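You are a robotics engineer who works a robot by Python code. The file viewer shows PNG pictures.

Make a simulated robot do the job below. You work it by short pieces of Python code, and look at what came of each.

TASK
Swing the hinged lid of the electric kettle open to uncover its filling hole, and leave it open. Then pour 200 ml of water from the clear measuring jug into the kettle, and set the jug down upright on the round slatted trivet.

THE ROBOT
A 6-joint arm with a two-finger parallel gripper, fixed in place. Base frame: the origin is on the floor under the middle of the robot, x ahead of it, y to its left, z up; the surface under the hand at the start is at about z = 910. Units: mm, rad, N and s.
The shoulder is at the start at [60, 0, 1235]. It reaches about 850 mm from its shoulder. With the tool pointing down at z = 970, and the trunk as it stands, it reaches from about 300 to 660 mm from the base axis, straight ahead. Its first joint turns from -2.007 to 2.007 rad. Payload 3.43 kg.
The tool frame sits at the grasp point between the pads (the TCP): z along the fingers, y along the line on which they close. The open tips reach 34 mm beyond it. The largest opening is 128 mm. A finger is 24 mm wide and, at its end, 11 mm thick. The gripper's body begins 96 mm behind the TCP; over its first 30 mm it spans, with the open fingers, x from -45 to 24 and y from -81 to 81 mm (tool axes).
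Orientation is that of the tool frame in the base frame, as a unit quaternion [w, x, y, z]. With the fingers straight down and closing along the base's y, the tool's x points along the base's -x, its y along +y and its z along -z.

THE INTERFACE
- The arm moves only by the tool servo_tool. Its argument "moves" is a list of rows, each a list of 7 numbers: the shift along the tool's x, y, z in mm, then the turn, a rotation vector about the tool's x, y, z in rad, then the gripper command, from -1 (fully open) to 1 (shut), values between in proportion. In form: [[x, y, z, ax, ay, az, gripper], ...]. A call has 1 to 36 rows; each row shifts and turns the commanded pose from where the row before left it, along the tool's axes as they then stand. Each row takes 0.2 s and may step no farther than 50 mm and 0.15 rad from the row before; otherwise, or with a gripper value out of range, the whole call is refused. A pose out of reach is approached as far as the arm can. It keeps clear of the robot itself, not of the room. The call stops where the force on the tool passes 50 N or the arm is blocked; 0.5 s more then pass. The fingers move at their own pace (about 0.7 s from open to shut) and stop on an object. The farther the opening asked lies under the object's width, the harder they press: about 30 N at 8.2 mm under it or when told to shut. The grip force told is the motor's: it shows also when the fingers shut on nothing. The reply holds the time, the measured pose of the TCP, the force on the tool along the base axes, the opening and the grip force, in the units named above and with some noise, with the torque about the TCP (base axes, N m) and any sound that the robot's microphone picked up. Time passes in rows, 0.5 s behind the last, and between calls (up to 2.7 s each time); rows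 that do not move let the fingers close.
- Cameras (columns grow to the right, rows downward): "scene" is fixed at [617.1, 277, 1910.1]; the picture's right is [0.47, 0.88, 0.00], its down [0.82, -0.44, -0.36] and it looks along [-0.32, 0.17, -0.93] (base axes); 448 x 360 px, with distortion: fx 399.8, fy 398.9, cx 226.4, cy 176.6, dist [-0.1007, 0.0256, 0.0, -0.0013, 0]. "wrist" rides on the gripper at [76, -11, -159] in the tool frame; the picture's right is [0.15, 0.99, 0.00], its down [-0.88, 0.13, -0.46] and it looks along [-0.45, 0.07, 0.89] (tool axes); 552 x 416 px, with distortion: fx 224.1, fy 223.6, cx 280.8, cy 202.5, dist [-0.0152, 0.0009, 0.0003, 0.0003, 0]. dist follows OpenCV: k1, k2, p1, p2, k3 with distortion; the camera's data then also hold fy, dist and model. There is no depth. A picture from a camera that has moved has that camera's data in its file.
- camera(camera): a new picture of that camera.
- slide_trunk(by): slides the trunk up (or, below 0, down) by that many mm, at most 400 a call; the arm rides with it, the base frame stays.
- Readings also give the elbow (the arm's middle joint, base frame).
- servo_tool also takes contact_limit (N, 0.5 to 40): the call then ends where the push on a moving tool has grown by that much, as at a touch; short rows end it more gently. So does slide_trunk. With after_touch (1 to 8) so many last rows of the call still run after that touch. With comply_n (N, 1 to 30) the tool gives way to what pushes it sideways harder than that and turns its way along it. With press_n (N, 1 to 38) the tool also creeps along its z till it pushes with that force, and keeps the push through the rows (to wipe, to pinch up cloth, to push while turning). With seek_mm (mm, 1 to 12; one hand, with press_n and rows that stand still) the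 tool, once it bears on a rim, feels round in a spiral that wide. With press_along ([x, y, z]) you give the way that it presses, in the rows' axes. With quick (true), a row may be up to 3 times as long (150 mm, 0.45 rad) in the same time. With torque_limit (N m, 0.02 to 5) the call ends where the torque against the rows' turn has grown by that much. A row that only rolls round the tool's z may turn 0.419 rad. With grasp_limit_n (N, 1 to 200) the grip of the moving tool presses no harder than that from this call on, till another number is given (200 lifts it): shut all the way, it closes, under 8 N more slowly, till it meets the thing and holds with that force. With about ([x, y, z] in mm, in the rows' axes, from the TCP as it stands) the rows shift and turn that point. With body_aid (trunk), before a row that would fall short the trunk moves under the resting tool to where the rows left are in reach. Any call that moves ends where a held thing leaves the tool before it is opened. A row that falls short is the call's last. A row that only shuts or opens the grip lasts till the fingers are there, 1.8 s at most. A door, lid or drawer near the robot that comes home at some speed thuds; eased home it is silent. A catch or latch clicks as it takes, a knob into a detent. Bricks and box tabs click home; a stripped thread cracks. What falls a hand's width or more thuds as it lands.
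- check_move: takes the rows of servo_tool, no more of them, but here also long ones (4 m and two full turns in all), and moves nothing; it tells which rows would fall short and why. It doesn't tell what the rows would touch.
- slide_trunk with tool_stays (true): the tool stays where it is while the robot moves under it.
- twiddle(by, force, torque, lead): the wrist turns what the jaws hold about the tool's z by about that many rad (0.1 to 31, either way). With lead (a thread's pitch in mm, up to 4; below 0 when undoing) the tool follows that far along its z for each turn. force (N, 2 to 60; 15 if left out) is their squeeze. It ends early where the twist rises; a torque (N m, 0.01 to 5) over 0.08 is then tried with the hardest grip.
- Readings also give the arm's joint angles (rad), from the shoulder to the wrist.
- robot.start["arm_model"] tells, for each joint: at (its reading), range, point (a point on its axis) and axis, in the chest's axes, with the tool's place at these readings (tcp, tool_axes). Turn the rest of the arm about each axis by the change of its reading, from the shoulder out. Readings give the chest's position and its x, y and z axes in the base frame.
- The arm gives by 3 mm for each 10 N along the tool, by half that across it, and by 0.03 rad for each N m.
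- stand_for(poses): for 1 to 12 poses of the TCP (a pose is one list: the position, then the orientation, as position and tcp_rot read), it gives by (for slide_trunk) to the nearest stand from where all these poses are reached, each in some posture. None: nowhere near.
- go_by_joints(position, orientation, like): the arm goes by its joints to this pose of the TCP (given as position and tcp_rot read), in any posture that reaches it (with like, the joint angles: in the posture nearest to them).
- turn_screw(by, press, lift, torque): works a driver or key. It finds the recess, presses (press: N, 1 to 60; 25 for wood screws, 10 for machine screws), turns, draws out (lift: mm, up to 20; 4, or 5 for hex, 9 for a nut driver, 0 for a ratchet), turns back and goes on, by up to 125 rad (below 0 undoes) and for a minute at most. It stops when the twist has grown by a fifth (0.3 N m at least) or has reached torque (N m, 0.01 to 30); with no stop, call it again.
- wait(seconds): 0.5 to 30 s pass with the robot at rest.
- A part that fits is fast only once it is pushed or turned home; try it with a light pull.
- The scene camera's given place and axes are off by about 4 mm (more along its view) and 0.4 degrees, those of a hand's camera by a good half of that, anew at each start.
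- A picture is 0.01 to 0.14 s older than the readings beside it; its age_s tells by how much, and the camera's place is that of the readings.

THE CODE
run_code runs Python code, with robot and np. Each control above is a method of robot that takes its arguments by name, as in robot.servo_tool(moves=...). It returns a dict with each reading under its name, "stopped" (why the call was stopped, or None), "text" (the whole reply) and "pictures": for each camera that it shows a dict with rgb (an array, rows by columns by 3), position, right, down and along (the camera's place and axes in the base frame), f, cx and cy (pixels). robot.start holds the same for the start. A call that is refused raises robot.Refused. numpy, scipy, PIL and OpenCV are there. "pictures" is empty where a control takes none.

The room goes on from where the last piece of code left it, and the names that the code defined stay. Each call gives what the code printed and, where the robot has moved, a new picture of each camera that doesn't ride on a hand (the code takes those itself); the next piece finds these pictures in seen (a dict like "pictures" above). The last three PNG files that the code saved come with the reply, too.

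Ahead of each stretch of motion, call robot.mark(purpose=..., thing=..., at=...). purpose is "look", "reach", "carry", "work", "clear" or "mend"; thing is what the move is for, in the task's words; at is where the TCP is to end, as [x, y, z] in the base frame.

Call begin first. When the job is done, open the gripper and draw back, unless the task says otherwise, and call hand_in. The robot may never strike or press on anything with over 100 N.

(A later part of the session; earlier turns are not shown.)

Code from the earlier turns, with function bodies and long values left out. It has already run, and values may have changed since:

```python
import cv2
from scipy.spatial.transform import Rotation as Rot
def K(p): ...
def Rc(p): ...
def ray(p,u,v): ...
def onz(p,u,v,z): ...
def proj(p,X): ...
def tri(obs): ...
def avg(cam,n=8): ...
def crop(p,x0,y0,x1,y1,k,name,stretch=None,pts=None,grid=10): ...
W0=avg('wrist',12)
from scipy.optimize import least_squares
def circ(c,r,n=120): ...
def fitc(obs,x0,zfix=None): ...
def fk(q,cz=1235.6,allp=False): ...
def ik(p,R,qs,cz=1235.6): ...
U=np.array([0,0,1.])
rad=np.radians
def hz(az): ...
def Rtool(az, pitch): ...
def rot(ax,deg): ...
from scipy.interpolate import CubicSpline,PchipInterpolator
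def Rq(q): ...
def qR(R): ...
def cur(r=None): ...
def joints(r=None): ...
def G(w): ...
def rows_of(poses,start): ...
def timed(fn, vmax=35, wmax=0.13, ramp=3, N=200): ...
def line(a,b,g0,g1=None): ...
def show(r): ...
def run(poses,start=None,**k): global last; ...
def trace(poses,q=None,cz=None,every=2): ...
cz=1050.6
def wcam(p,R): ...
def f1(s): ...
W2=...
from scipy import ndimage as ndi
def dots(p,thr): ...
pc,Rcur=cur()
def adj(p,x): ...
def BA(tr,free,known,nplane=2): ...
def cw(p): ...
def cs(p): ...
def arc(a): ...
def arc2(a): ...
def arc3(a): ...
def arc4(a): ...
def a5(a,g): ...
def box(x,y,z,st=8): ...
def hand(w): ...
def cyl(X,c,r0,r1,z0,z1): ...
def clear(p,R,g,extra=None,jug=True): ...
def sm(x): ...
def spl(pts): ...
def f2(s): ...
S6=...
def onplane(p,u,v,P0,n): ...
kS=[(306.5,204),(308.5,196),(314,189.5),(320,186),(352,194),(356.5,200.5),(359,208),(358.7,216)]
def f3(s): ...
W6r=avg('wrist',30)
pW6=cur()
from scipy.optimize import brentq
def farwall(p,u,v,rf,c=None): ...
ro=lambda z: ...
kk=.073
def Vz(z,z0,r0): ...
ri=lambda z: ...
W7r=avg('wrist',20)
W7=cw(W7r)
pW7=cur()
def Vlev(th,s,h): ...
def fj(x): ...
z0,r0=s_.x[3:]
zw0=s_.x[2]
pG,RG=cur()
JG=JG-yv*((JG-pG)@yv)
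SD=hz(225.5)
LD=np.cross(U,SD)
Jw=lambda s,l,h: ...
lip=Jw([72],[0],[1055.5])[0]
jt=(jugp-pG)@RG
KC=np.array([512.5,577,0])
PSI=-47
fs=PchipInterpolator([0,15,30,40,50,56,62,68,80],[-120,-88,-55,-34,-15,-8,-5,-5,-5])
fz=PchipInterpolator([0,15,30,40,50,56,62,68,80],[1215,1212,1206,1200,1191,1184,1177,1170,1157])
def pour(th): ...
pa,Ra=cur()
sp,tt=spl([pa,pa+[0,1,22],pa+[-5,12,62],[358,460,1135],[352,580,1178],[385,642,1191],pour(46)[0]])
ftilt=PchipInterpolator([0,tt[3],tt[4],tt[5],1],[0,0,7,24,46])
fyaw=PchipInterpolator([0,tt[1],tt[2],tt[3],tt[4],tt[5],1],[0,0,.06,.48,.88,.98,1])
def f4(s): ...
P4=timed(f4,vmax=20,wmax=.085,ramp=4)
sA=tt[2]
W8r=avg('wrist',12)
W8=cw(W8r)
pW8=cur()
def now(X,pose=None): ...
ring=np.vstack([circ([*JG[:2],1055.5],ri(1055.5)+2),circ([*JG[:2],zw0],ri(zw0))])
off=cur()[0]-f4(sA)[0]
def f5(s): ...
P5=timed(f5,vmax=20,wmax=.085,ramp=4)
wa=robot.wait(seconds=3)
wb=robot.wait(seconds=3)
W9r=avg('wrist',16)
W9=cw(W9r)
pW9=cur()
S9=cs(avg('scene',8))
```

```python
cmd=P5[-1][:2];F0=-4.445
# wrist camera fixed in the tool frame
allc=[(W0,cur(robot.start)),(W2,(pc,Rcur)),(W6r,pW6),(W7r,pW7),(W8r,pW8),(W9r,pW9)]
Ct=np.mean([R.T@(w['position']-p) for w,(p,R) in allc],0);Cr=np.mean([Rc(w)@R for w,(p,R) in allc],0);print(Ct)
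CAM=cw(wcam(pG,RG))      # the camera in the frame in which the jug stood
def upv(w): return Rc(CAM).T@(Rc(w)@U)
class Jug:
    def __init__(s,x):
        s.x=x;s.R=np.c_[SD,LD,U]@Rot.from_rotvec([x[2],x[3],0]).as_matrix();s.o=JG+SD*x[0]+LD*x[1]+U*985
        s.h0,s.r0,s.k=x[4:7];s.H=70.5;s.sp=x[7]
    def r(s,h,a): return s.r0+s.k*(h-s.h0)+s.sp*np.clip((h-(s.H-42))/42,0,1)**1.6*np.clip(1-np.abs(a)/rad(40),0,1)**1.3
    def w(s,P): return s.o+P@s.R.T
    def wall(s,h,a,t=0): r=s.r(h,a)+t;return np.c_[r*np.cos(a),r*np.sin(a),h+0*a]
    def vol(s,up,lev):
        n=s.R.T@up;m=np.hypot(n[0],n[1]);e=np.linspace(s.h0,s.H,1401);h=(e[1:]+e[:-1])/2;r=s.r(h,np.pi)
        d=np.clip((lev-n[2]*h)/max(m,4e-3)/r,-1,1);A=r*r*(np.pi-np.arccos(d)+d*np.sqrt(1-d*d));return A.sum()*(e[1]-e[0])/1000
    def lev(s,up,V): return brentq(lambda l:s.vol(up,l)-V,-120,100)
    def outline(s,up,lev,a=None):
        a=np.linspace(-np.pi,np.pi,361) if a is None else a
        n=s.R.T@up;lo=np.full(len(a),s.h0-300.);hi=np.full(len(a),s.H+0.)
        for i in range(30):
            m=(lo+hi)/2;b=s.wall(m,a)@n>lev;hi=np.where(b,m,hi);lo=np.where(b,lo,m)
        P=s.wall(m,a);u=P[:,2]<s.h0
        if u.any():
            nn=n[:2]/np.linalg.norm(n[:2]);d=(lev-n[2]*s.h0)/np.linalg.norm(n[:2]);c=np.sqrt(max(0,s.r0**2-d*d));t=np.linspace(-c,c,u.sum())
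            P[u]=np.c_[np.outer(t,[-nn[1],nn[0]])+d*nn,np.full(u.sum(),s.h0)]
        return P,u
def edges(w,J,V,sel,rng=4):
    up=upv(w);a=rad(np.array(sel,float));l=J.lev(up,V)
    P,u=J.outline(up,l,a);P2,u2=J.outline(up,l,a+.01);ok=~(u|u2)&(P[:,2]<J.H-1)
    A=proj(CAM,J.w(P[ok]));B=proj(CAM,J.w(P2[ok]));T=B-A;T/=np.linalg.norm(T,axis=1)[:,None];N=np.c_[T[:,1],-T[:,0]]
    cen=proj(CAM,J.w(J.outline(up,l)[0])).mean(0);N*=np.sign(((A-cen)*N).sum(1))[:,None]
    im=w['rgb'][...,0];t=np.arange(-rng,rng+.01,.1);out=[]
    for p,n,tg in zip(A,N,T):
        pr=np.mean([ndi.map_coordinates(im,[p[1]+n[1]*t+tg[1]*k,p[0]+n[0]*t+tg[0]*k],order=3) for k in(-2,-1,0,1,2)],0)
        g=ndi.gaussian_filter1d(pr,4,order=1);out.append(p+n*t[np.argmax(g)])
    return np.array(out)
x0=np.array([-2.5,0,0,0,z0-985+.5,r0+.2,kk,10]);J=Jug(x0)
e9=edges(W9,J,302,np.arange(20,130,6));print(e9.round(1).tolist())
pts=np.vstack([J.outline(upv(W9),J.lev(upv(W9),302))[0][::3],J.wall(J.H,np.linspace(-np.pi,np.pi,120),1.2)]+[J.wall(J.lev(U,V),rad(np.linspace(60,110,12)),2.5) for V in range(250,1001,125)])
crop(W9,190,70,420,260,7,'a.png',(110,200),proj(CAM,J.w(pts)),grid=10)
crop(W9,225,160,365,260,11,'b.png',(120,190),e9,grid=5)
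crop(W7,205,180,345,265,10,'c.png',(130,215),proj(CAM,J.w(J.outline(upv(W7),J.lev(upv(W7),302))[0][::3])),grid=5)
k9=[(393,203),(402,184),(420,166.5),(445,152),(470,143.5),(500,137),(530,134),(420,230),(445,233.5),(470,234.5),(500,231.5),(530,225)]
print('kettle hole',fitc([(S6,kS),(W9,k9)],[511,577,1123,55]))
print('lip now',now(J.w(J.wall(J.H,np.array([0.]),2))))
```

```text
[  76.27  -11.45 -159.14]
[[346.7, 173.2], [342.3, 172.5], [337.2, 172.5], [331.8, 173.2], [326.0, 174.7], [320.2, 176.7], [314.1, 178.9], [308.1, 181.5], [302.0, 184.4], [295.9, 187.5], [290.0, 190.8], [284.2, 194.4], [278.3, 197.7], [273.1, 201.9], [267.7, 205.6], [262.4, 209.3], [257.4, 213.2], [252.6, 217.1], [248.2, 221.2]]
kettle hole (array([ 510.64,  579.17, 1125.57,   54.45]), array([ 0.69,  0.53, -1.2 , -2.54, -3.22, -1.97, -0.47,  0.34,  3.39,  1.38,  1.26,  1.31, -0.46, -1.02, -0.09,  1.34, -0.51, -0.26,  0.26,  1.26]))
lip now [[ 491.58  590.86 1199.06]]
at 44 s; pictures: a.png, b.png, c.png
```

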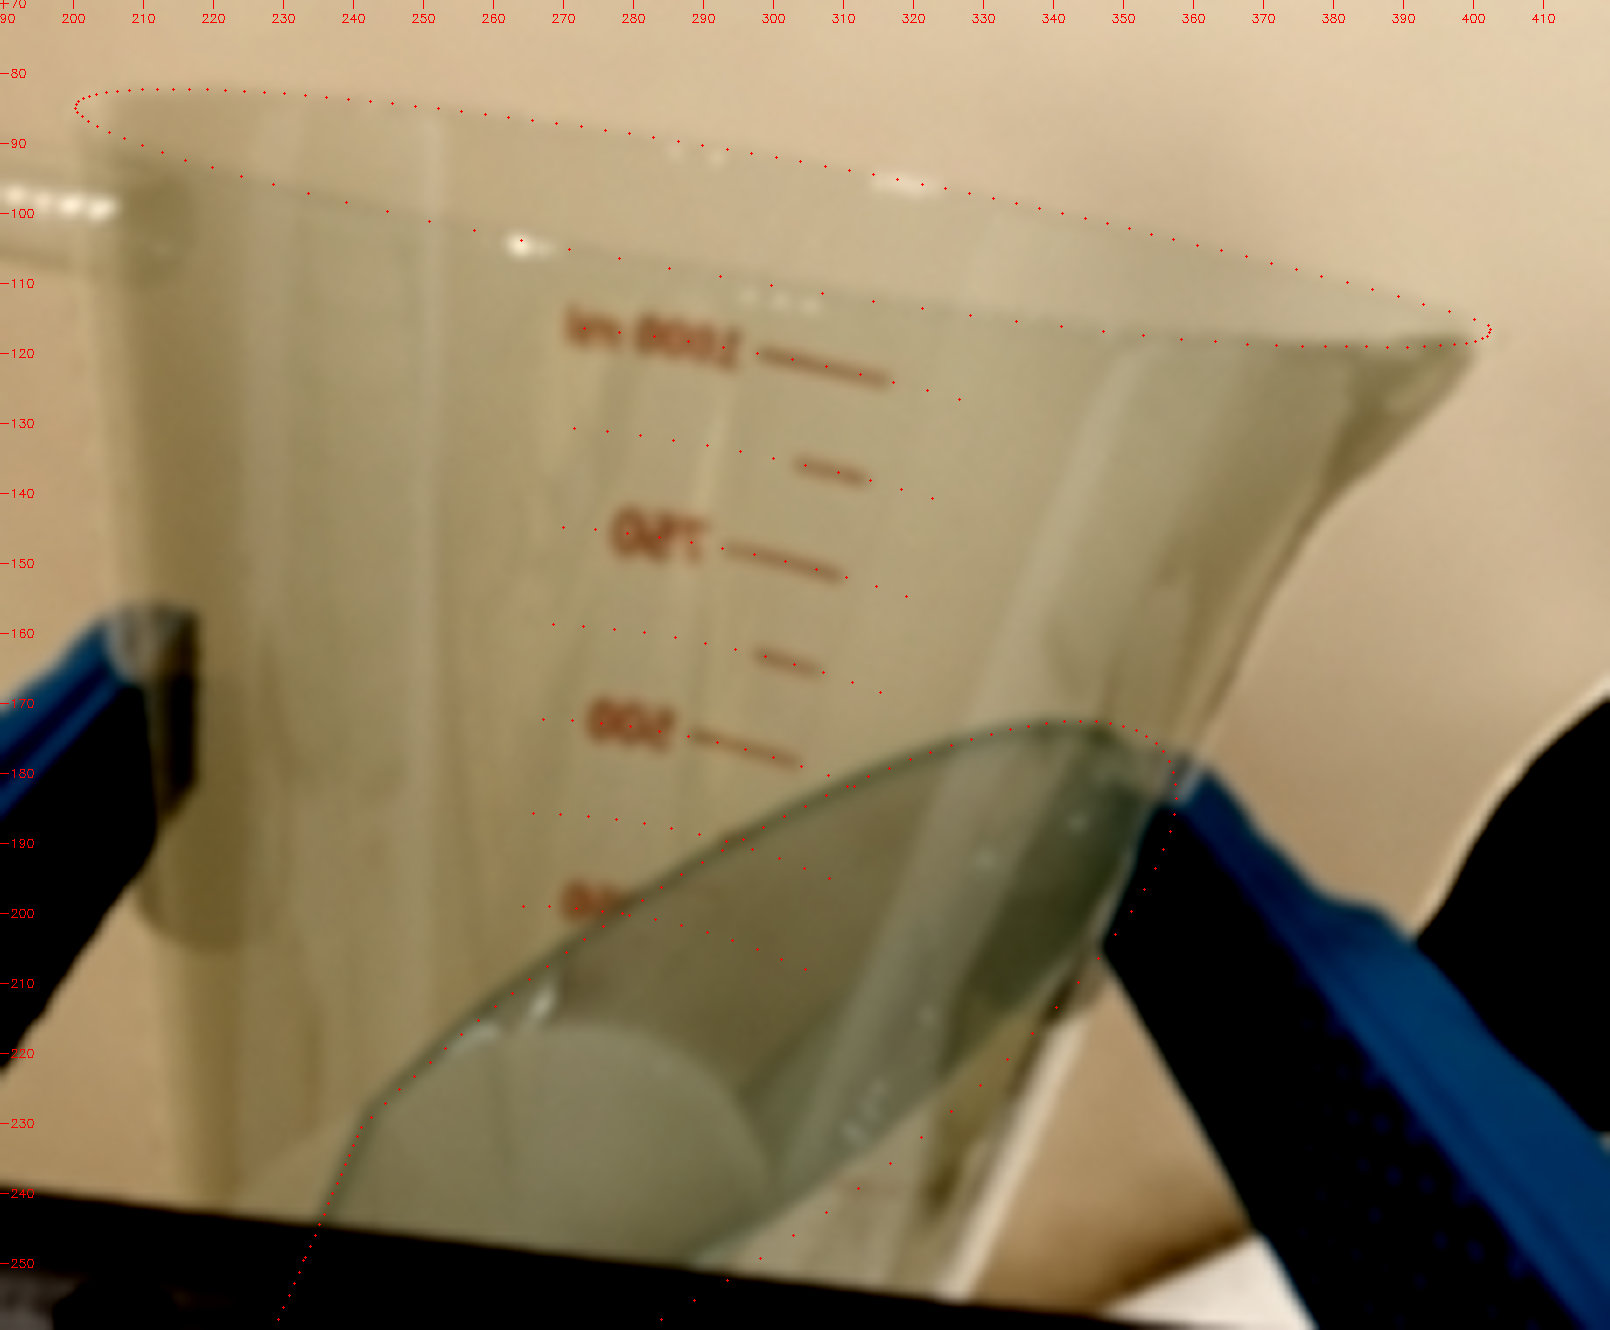

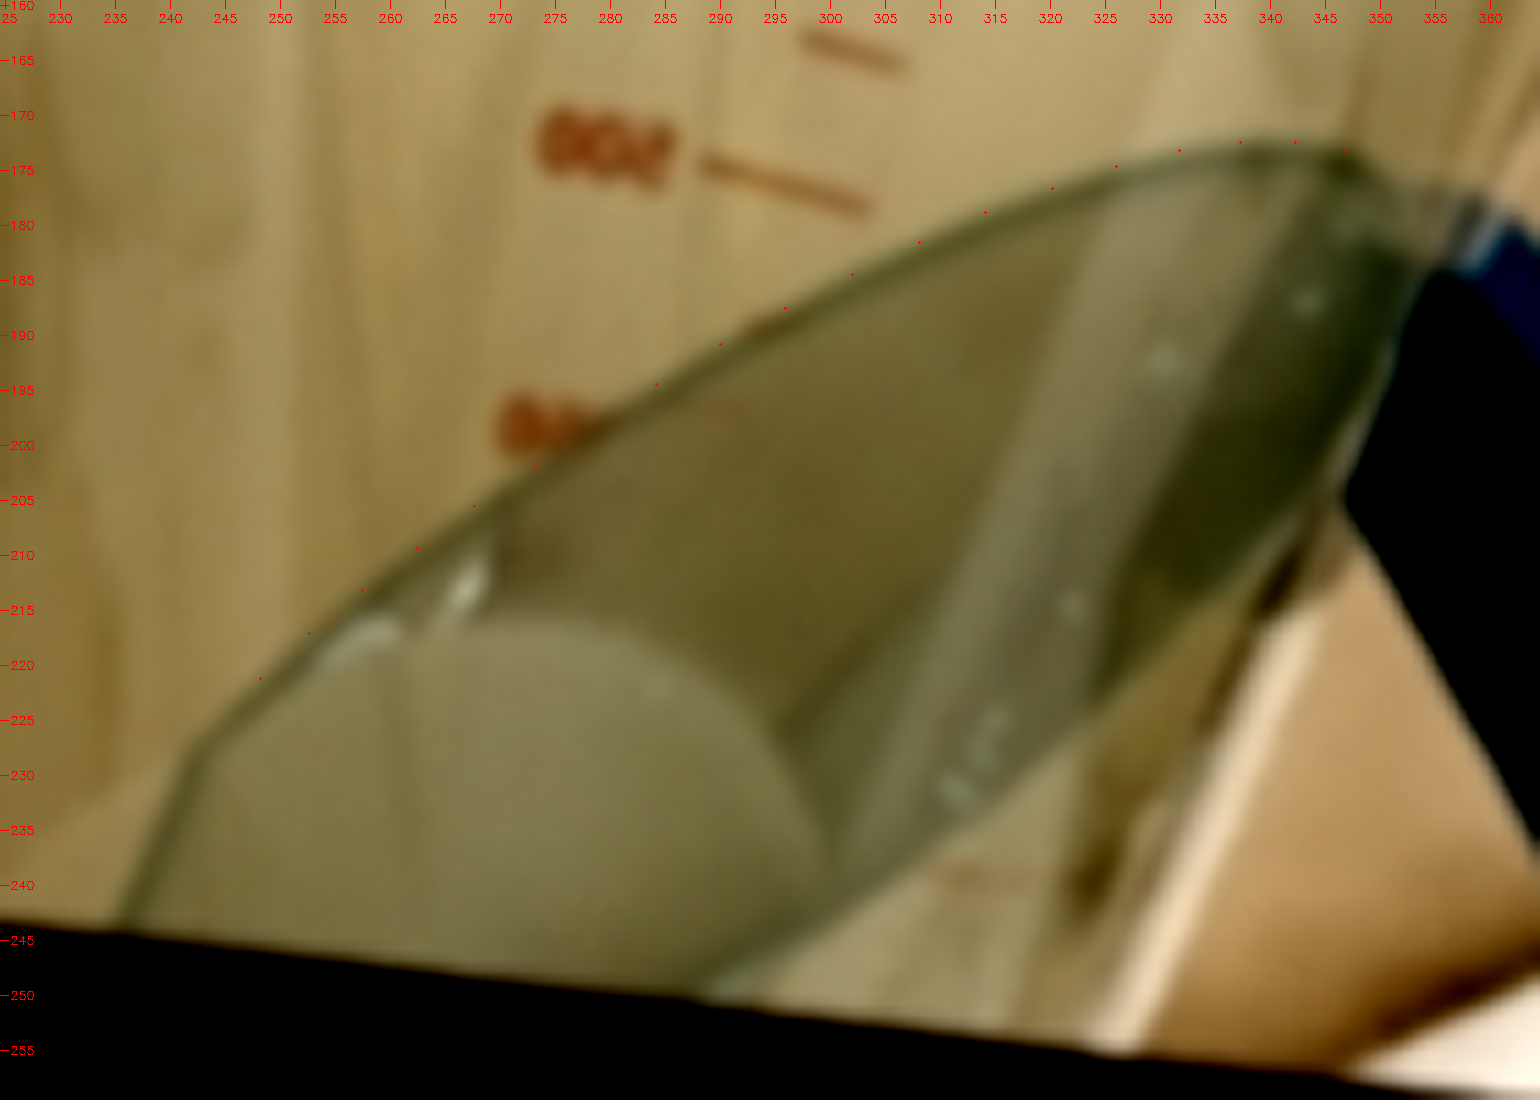

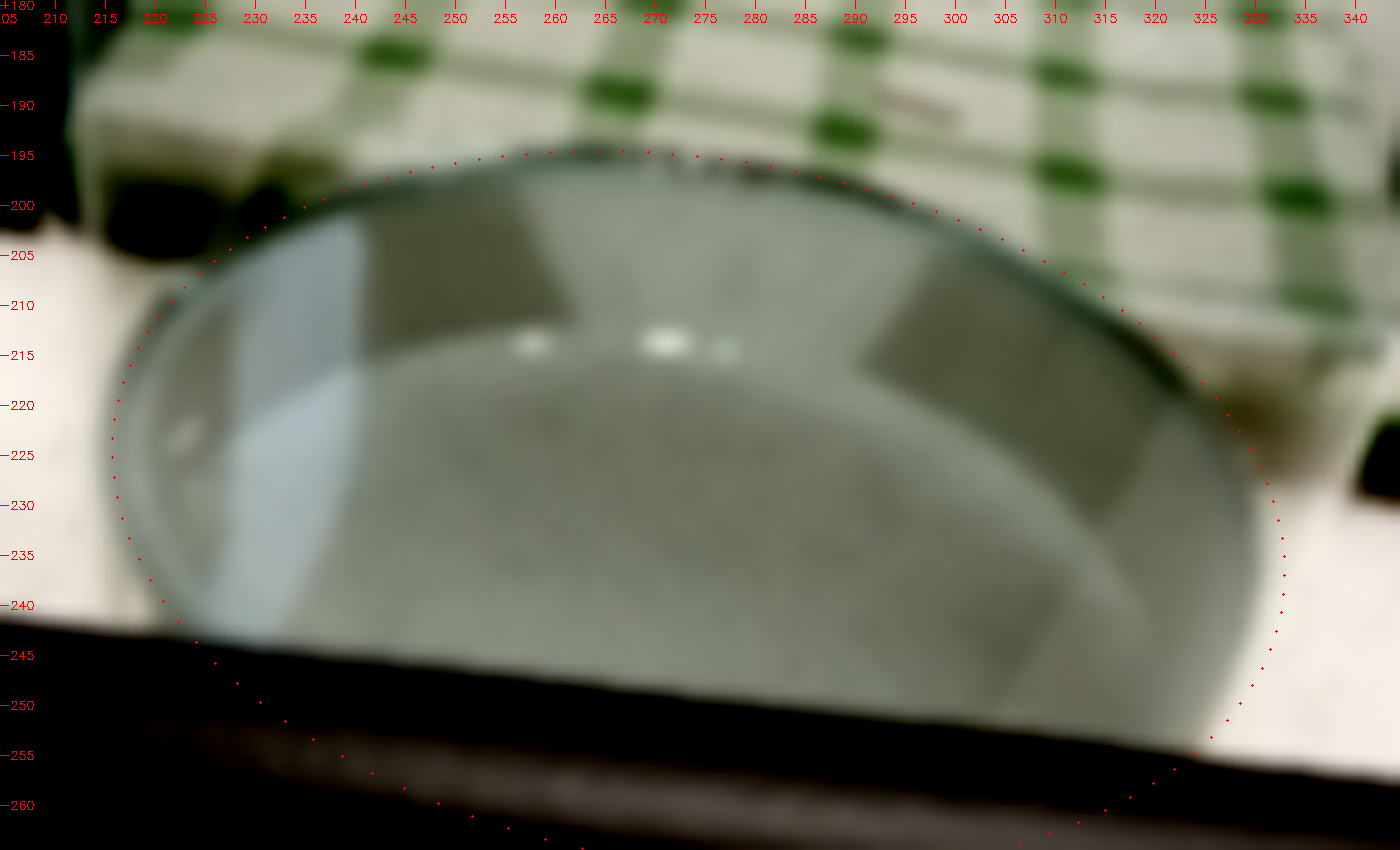

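```python
def sdist(poly,pts):
    c=poly.astype(np.float32).reshape(-1,1,2);out=[]
    A=poly;B=np.roll(poly,-1,0);d=B-A
    for p in np.array(pts,float):
        t=np.clip(((p-A)*d).sum(1)/((d*d).sum(1)+1e-12),0,1);e=np.linalg.norm(A+d*t[:,None]-p,axis=1).min()
        out.append(-e*cv2.pointPolygonTest(c,(float(p[0]),float(p[1])),False))
    return np.array(out)
def poly(J,up,V,men=0):
    P,u=J.outline(up,J.lev(up,V)+men,np.linspace(0,2*np.pi,240)-2*np.pi*(np.arange(240)>=120));uv=proj(CAM,J.w(P))
    from scipy.spatial import ConvexHull
    return uv[ConvexHull(uv).vertices]
fl9=[(234.8,243),(238,235),(241.3,227.8)];nr9=[(340,209),(333,216),(324,224),(312,236),(300,244),(291,249.7)];tip9=[(353,184),(350.5,177)]
u7=[(216,235),(214.5,224),(217,214),(223,207),(233,201),(247,196),(263,194),(280,195.5),(292,199),(303,204),(316,213),(325,222),(330,232),(330,242),(325.5,254)]
mk9=[(1000,307,121.9),(875,308.3,136.8),(750,301,149.6),(625,302,164.1),(500,296,176.3),(375,296,190.2),(250,275,198.7),(500,279.5,172.8),(750,283.5,146)]
rim9=[(220,82),(250,84.5),(289,90),(319,95),(355,103),(225,94.5),(264,104.3),(301,110.5),(345,116.5)]
up9,up7=upv(W9),upv(W7);print(up9,up7)
def ff(y,pr=False):
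    J=Jug(np.r_[y[:7],10]);V=y[7];men=y[8];p9=poly(J,up9,V,men);p7=poly(J,up7,V,men)
    r=[sdist(p9,e9)*1.,sdist(p9,fl9)*1.5,sdist(p9,nr9)*.4,sdist(p9,tip9)*.4,sdist(p7,u7)*.8]
    m=[]
    for Vm,u,v in mk9:
        c=proj(CAM,J.w(J.wall(J.lev(J.R[:,2],Vm),rad(np.linspace(120,50,30)),2.5)));m.append(np.interp(u,c[:,0],c[:,1])-v)
    r+=[np.array(m)*3,sdist(proj(CAM,J.w(J.wall(J.H,np.linspace(-np.pi,np.pi,120),1.2))),rim9)*.7,(y[:7]-x0[:7])/[2,2,.01,.01,1.5,1,.006],[(men-.5)/.7]]
    if pr:
        for a in r:print(np.round(a,1))
    return np.concatenate(r)
s_=least_squares(ff,np.r_[x0[:7],302,.5],x_scale=[1,1,.01,.01,1,1,.005,5,.5],diff_step=None,jac=lambda y:np.array([(ff(y+d)-ff(y-d))/(2*d.sum()) for d in np.diag([.1,.1,.001,.001,.1,.1,.0005,.5,.05])]).T)
print(np.round(s_.x,3).tolist());ff(s_.x,True);J=Jug(np.r_[s_.x[:7],10]);V0=s_.x[7];men=s_.x[8]
def readV(w,Vg,sel=np.arange(20,130,6)):
    up=upv(w)
    for it in range(2):
        e=edges(w,J,Vg,sel);s=least_squares(lambda v:sdist(poly(J,up,v[0],men),e),[Vg],diff_step=.01,loss='soft_l1',f_scale=.5);Vg=s.x[0]
    return Vg,e,s.fun
def tilt(w): return np.degrees(np.arccos(upv(w)@J.R[:,2]))
print('V',readV(W9,300)[0],'tilt',tilt(W9))
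for th in range(54,78,2):
    up=upv(cw(wcam(*pour(th)[:2])));n=J.R.T@up;hh=np.linspace(20,J.H,50);L=J.wall(hh,0*hh)@n
    print(th,round(J.vol(up,L[-1])),round(J.vol(up,L.max())))
crop(W9,190,70,420,260,7,'a.png',(110,200),np.r_[poly(J,up9,V0,men),proj(CAM,J.w(np.r_[J.wall(J.H,np.linspace(-np.pi,np.pi,120),0),J.wall(hh,0*hh)]))],grid=10)
```

```text
[0.5  0.51 0.7 ] [ 0. -0.  1.]
[-4.603, 1.121, 0.002, -0.0, -70.485, 47.971, 0.07, 287.663, 0.875]
[-0.2 -0.1  0.   0.2  0.2  0.1  0.2  0.1  0.2  0.2  0.3  0.1  0.6 -0.   0.2  0.3  0.4  0.5  0.3]
[-0.3  0.2  0.4]
[-0.1 -0.3 -0.5  0.  -0.3 -0.4]
[-0.4 -0.7]
[ 0.1 -0.7 -0.5 -0.5 -0.7 -0.1  0.4  0.5  0.1 -0.4 -1.  -0.6  0.   0.4  2.3]
[-0.1  0.2 -0.3 -0.3  0.1  0.   0.1  0.2  0.1]
[-0.  -0.  -0.1  0.1  0.1 -0.5  0.2  0.1  0.2]
[-1.1  0.6  0.2 -0.   0.3  0.4 -0.6]
[0.5]
V 289.2842349489819 tilt 45.829106285510385
54 402 402
56 355 355
58 311 311
60 268 268
62 228 228
64 190 190
66 155 155
68 123 125
70 94 99
72 68 77
74 45 58
76 26 43
at 44 s; pictures: a.png
```

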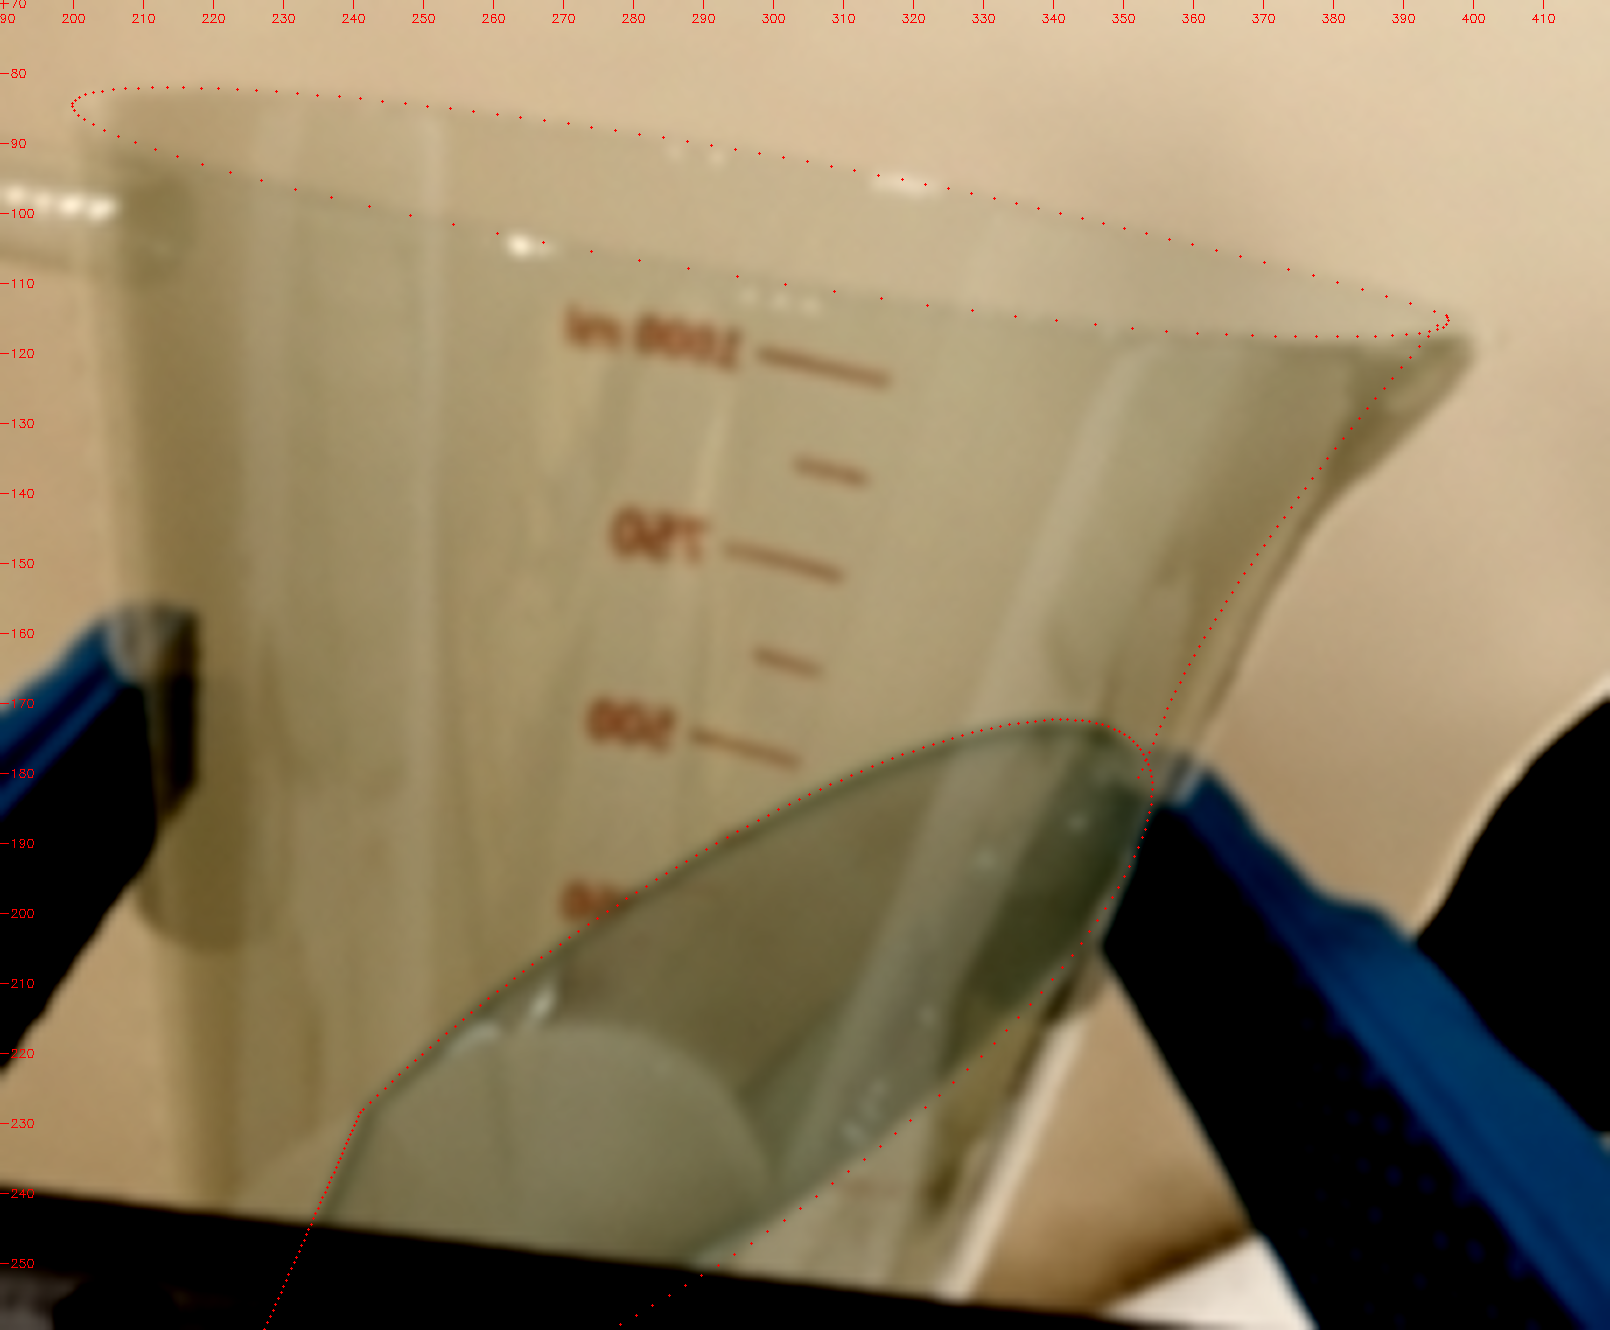

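```python
V0=289.3
def pz(th): p,R,g=pour(th);return p+U*1.5,R,g
robot.mark(purpose='work',thing='water from the clear measuring jug into the kettle',at=pz(70)[0].round().tolist())
ths=[47,49,51.5,54,55.8,57]+list(np.linspace(57.8,67,17))
run([pz(t) for t in ths],start=cmd);cmd=pz(67)[:2]
Wa=cw(avg('wrist',1));crop(Wa,190,50,552,330,4,'a.png',(20,220),grid=20)
Sa=cs(avg('scene',1));crop(Sa,260,120,390,280,7,'c.png',(0,200))
print('V',readV(Wa,160)[0])
last=robot.wait(seconds=2);print(last['time_s'],last['mean force'])
Wb=cw(avg('wrist',6));V,e,res=readV(Wb,135,np.arange(20,80,4));print('V',V,'tilt',tilt(Wb),res.round(1))
crop(Wb,230,90,470,270,7,'b.png',(60,200),poly(J,upv(Wb),V,men),grid=10)
```

```text
time_s: 49.1
position: [438.9, 638.9, 1210.6]
tcp_rot: [-0.617, 0.673, -0.108, 0.394]
contact_force: [0.0, 0.1, -3.0]
torque: [-0.04, -0.03, -0.01]
width: 118.2
finger_force: 29.7
joint angles: [-1.133, 0.63, 0.0, 1.311, -2.534, 0.525, 0.597]
elbow: [145.5, 184.3, 1272.5]
joints allow a turn about the tool's z of: [2.443, -3.491]
chest position: [0.9, 0.5, 1050.9]
V 129.0546329944755
52.6 [0.05, -0.13, -3.59]
V 110.53698708762975 tilt 66.67470003222456 [ 0.2  1.3 -0.1 -1.2 -2.1 -2.5 -2.6 -0.1  0.8  0.3 -2.   1.8  0.9  0.3  4.1]
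at 53 s; pictures: scene, a.png, c.png, b.png
```

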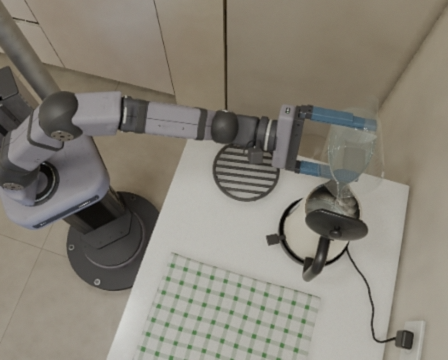

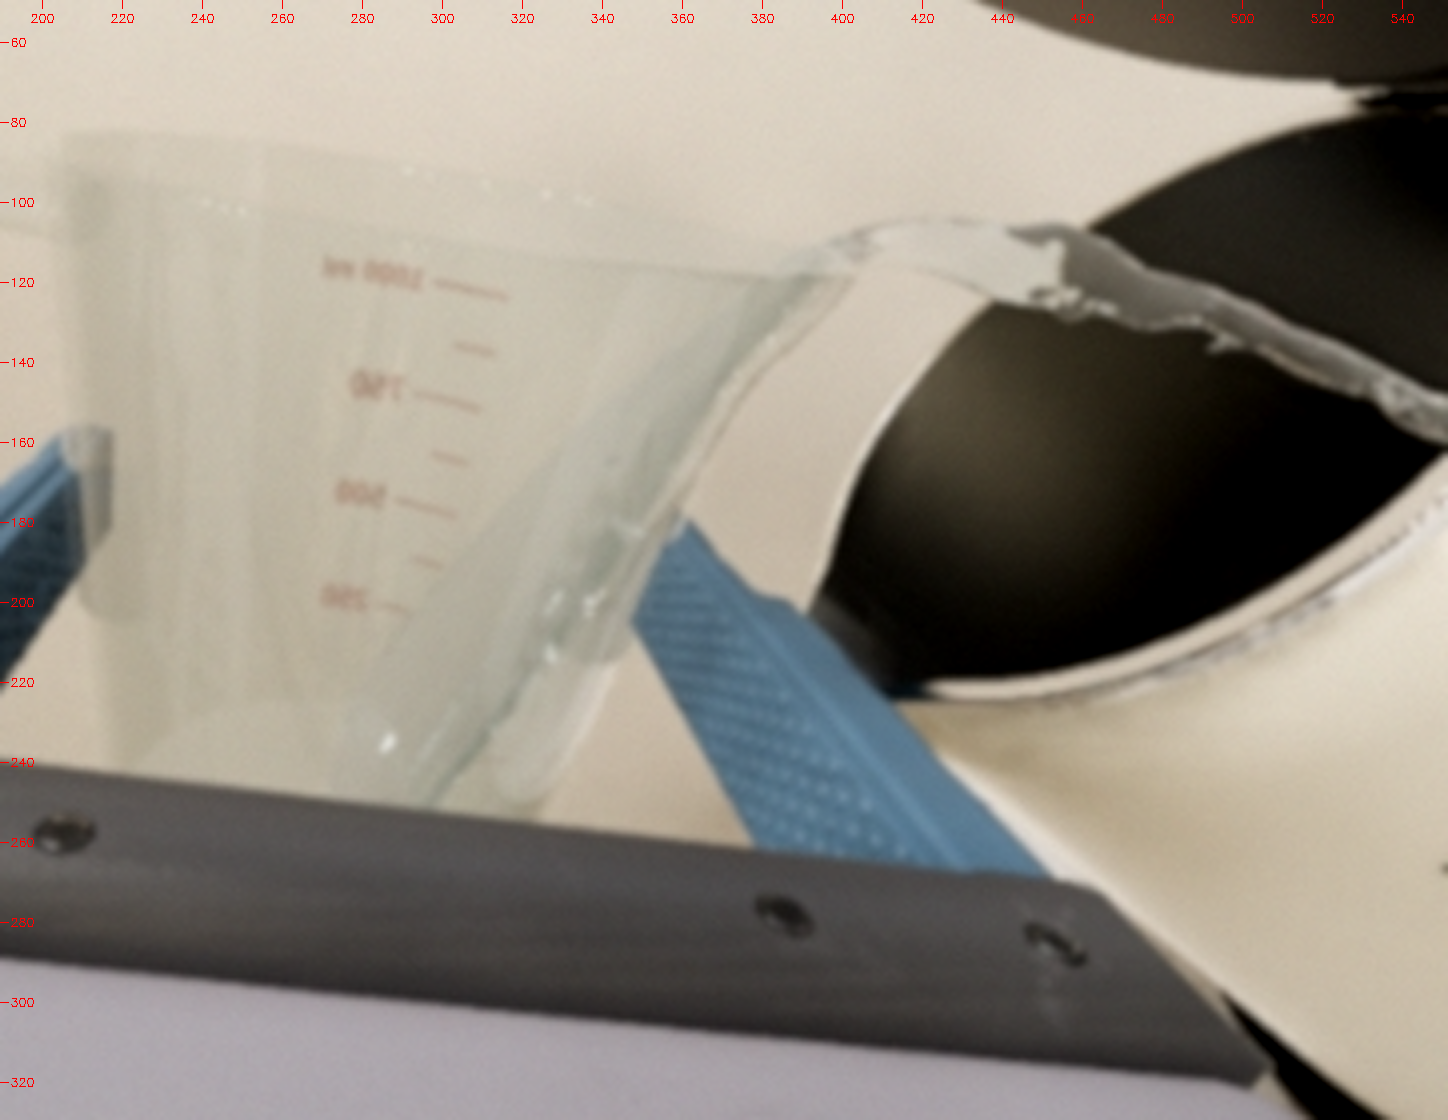

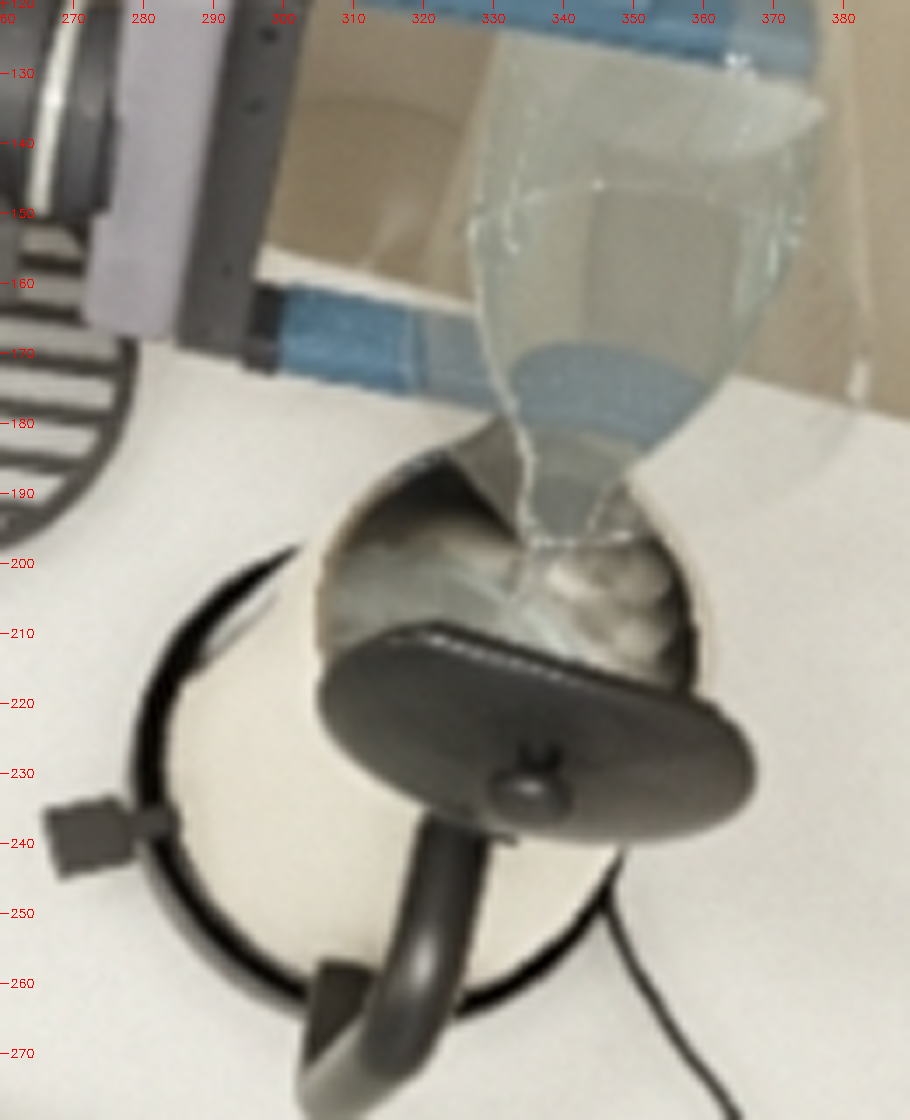

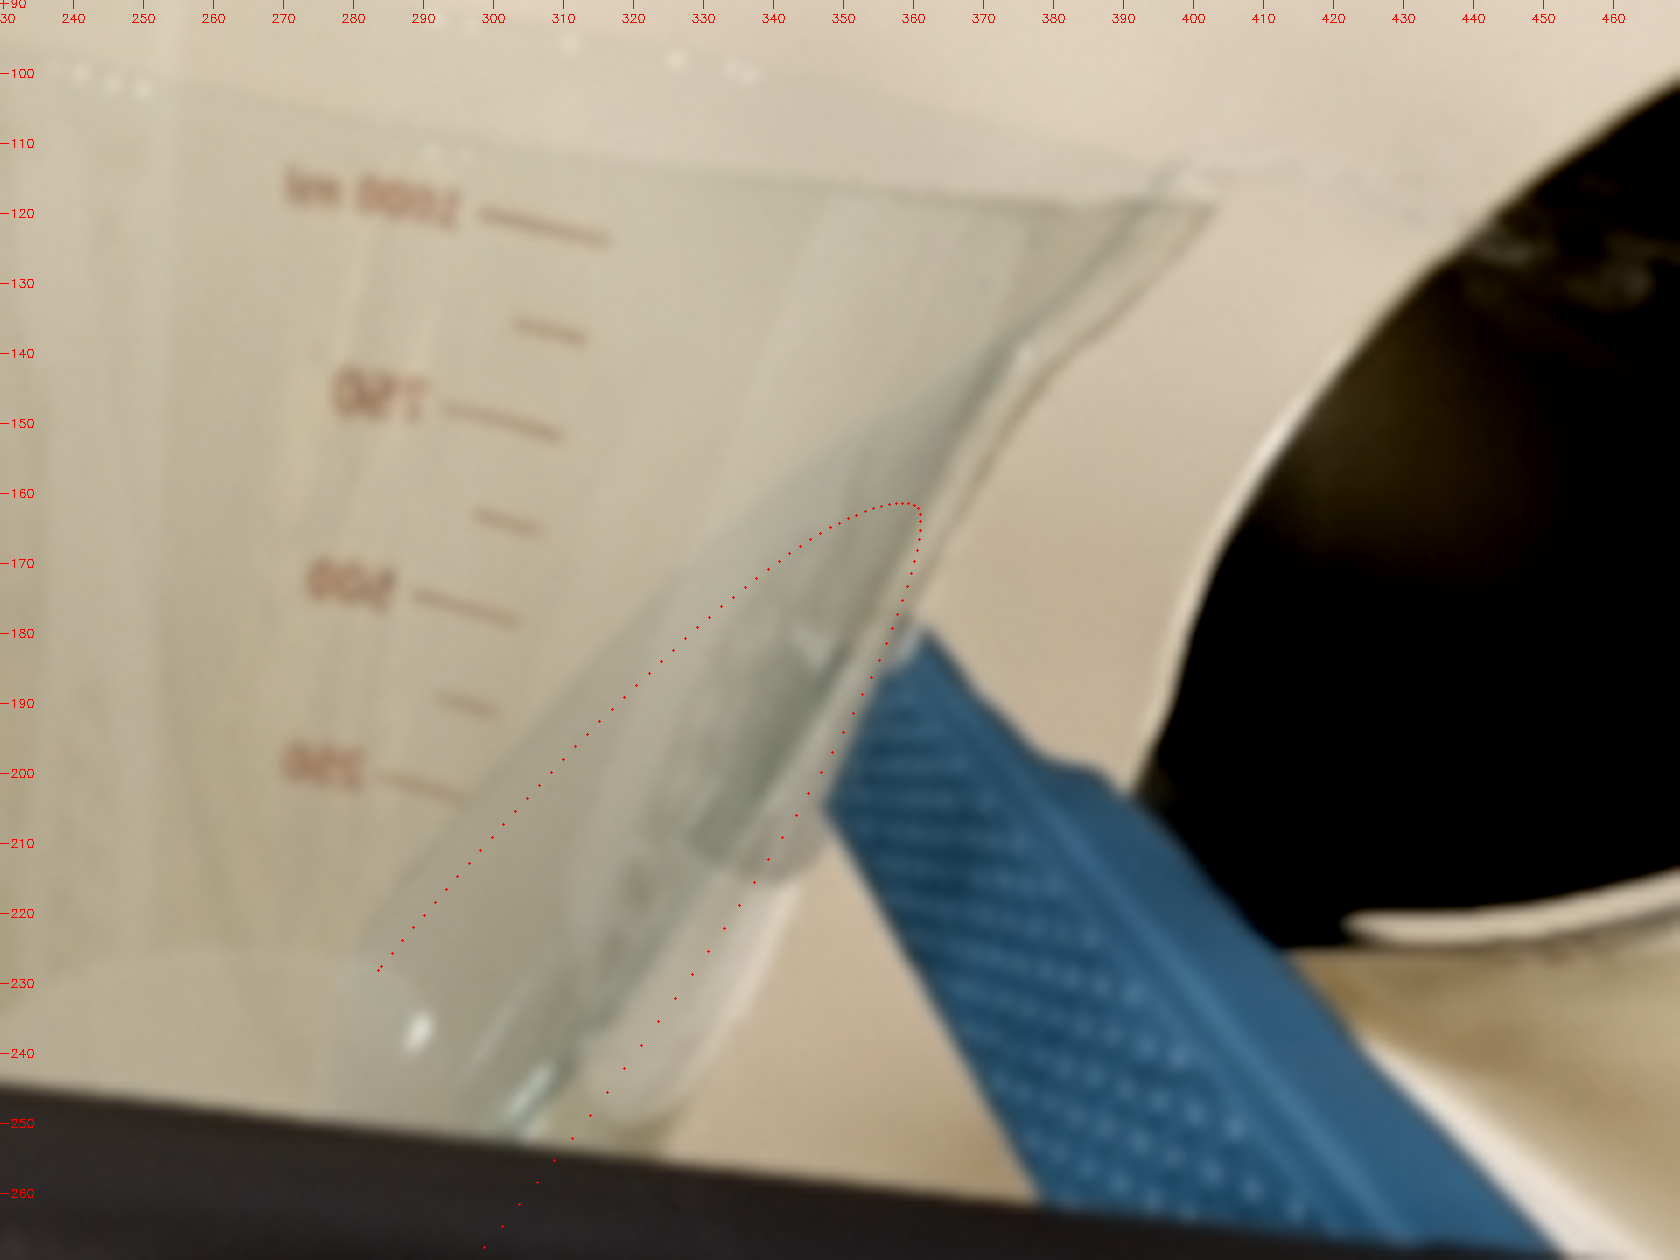

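```python
last=robot.wait(seconds=4);print(last['time_s'],last['mean force'])
Wb=cw(avg('wrist',12))
def scanV(w,Vs,amin=25,amax=80,up=None):
    up=upv(w) if up is None else up;im=ndi.gaussian_filter(w['rgb'][...,0],.5);sc=[]
    for V in Vs:
        l=J.lev(up,V)+men;P,u=J.outline(up,l,rad(np.arange(amin,amax,.5)));P=P[~u&(P[:,2]>J.h0+4)&(P[:,2]<40)]
        A=proj(CAM,J.w(P));T=np.gradient(A,axis=0);T/=np.linalg.norm(T,axis=1)[:,None];N=np.c_[-T[:,1],T[:,0]]
        f=lambda X:ndi.map_coordinates(im,[X[:,1],X[:,0]],order=3)
        sc.append(np.mean(np.clip(f(A+N*.7)-f(A-N*.7),-8,8)))
    sc=np.array(sc);return Vs[np.argmax(sc)],sc
Vs=np.arange(90,200,2.);V,sc=scanV(Wb,Vs);print('V',V,'tilt',tilt(Wb),sc.round(1))
print('before',scanV(W9,np.arange(270,310,1.),25,120)[0],'flowing',scanV(Wa,np.arange(130,230,3.))[0])
crop(Wb,260,100,420,260,9,'b.png',(130,195),poly(J,upv(Wb),V,men),grid=10)
Sb=cs(avg('scene',8));Pw=J.w(J.outline(upv(Wb),J.lev(upv(Wb),V)+men)[0][::2]);crop(Sb,310,100,395,215,11,'c.png',(60,200),proj(Sb,now(Pw)))
```

```text
59.8 [-0.04, 0.01, -3.14]
V 146.0 tilt 66.67364197070398 [0.4 0.3 0.3 0.4 0.4 0.5 0.5 0.5 0.6 0.6 0.5 0.5 0.4 0.4 0.3 0.2 0.2 0.1 0.1 0.2 0.3 0.6 1.  1.4 1.8 2.2 2.5 2.7 2.8 2.7 2.6 2.5 2.2 2.  1.7 1.5 1.3
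 1.1 0.9 0.8 0.7 0.6 0.5 0.5 0.4 0.4 0.4 0.4 0.4 0.3 0.3 0.3 0.2 0.2 0.2]
before 293.0 flowing 202.0
at 63 s; pictures: scene, b.png, c.png
```

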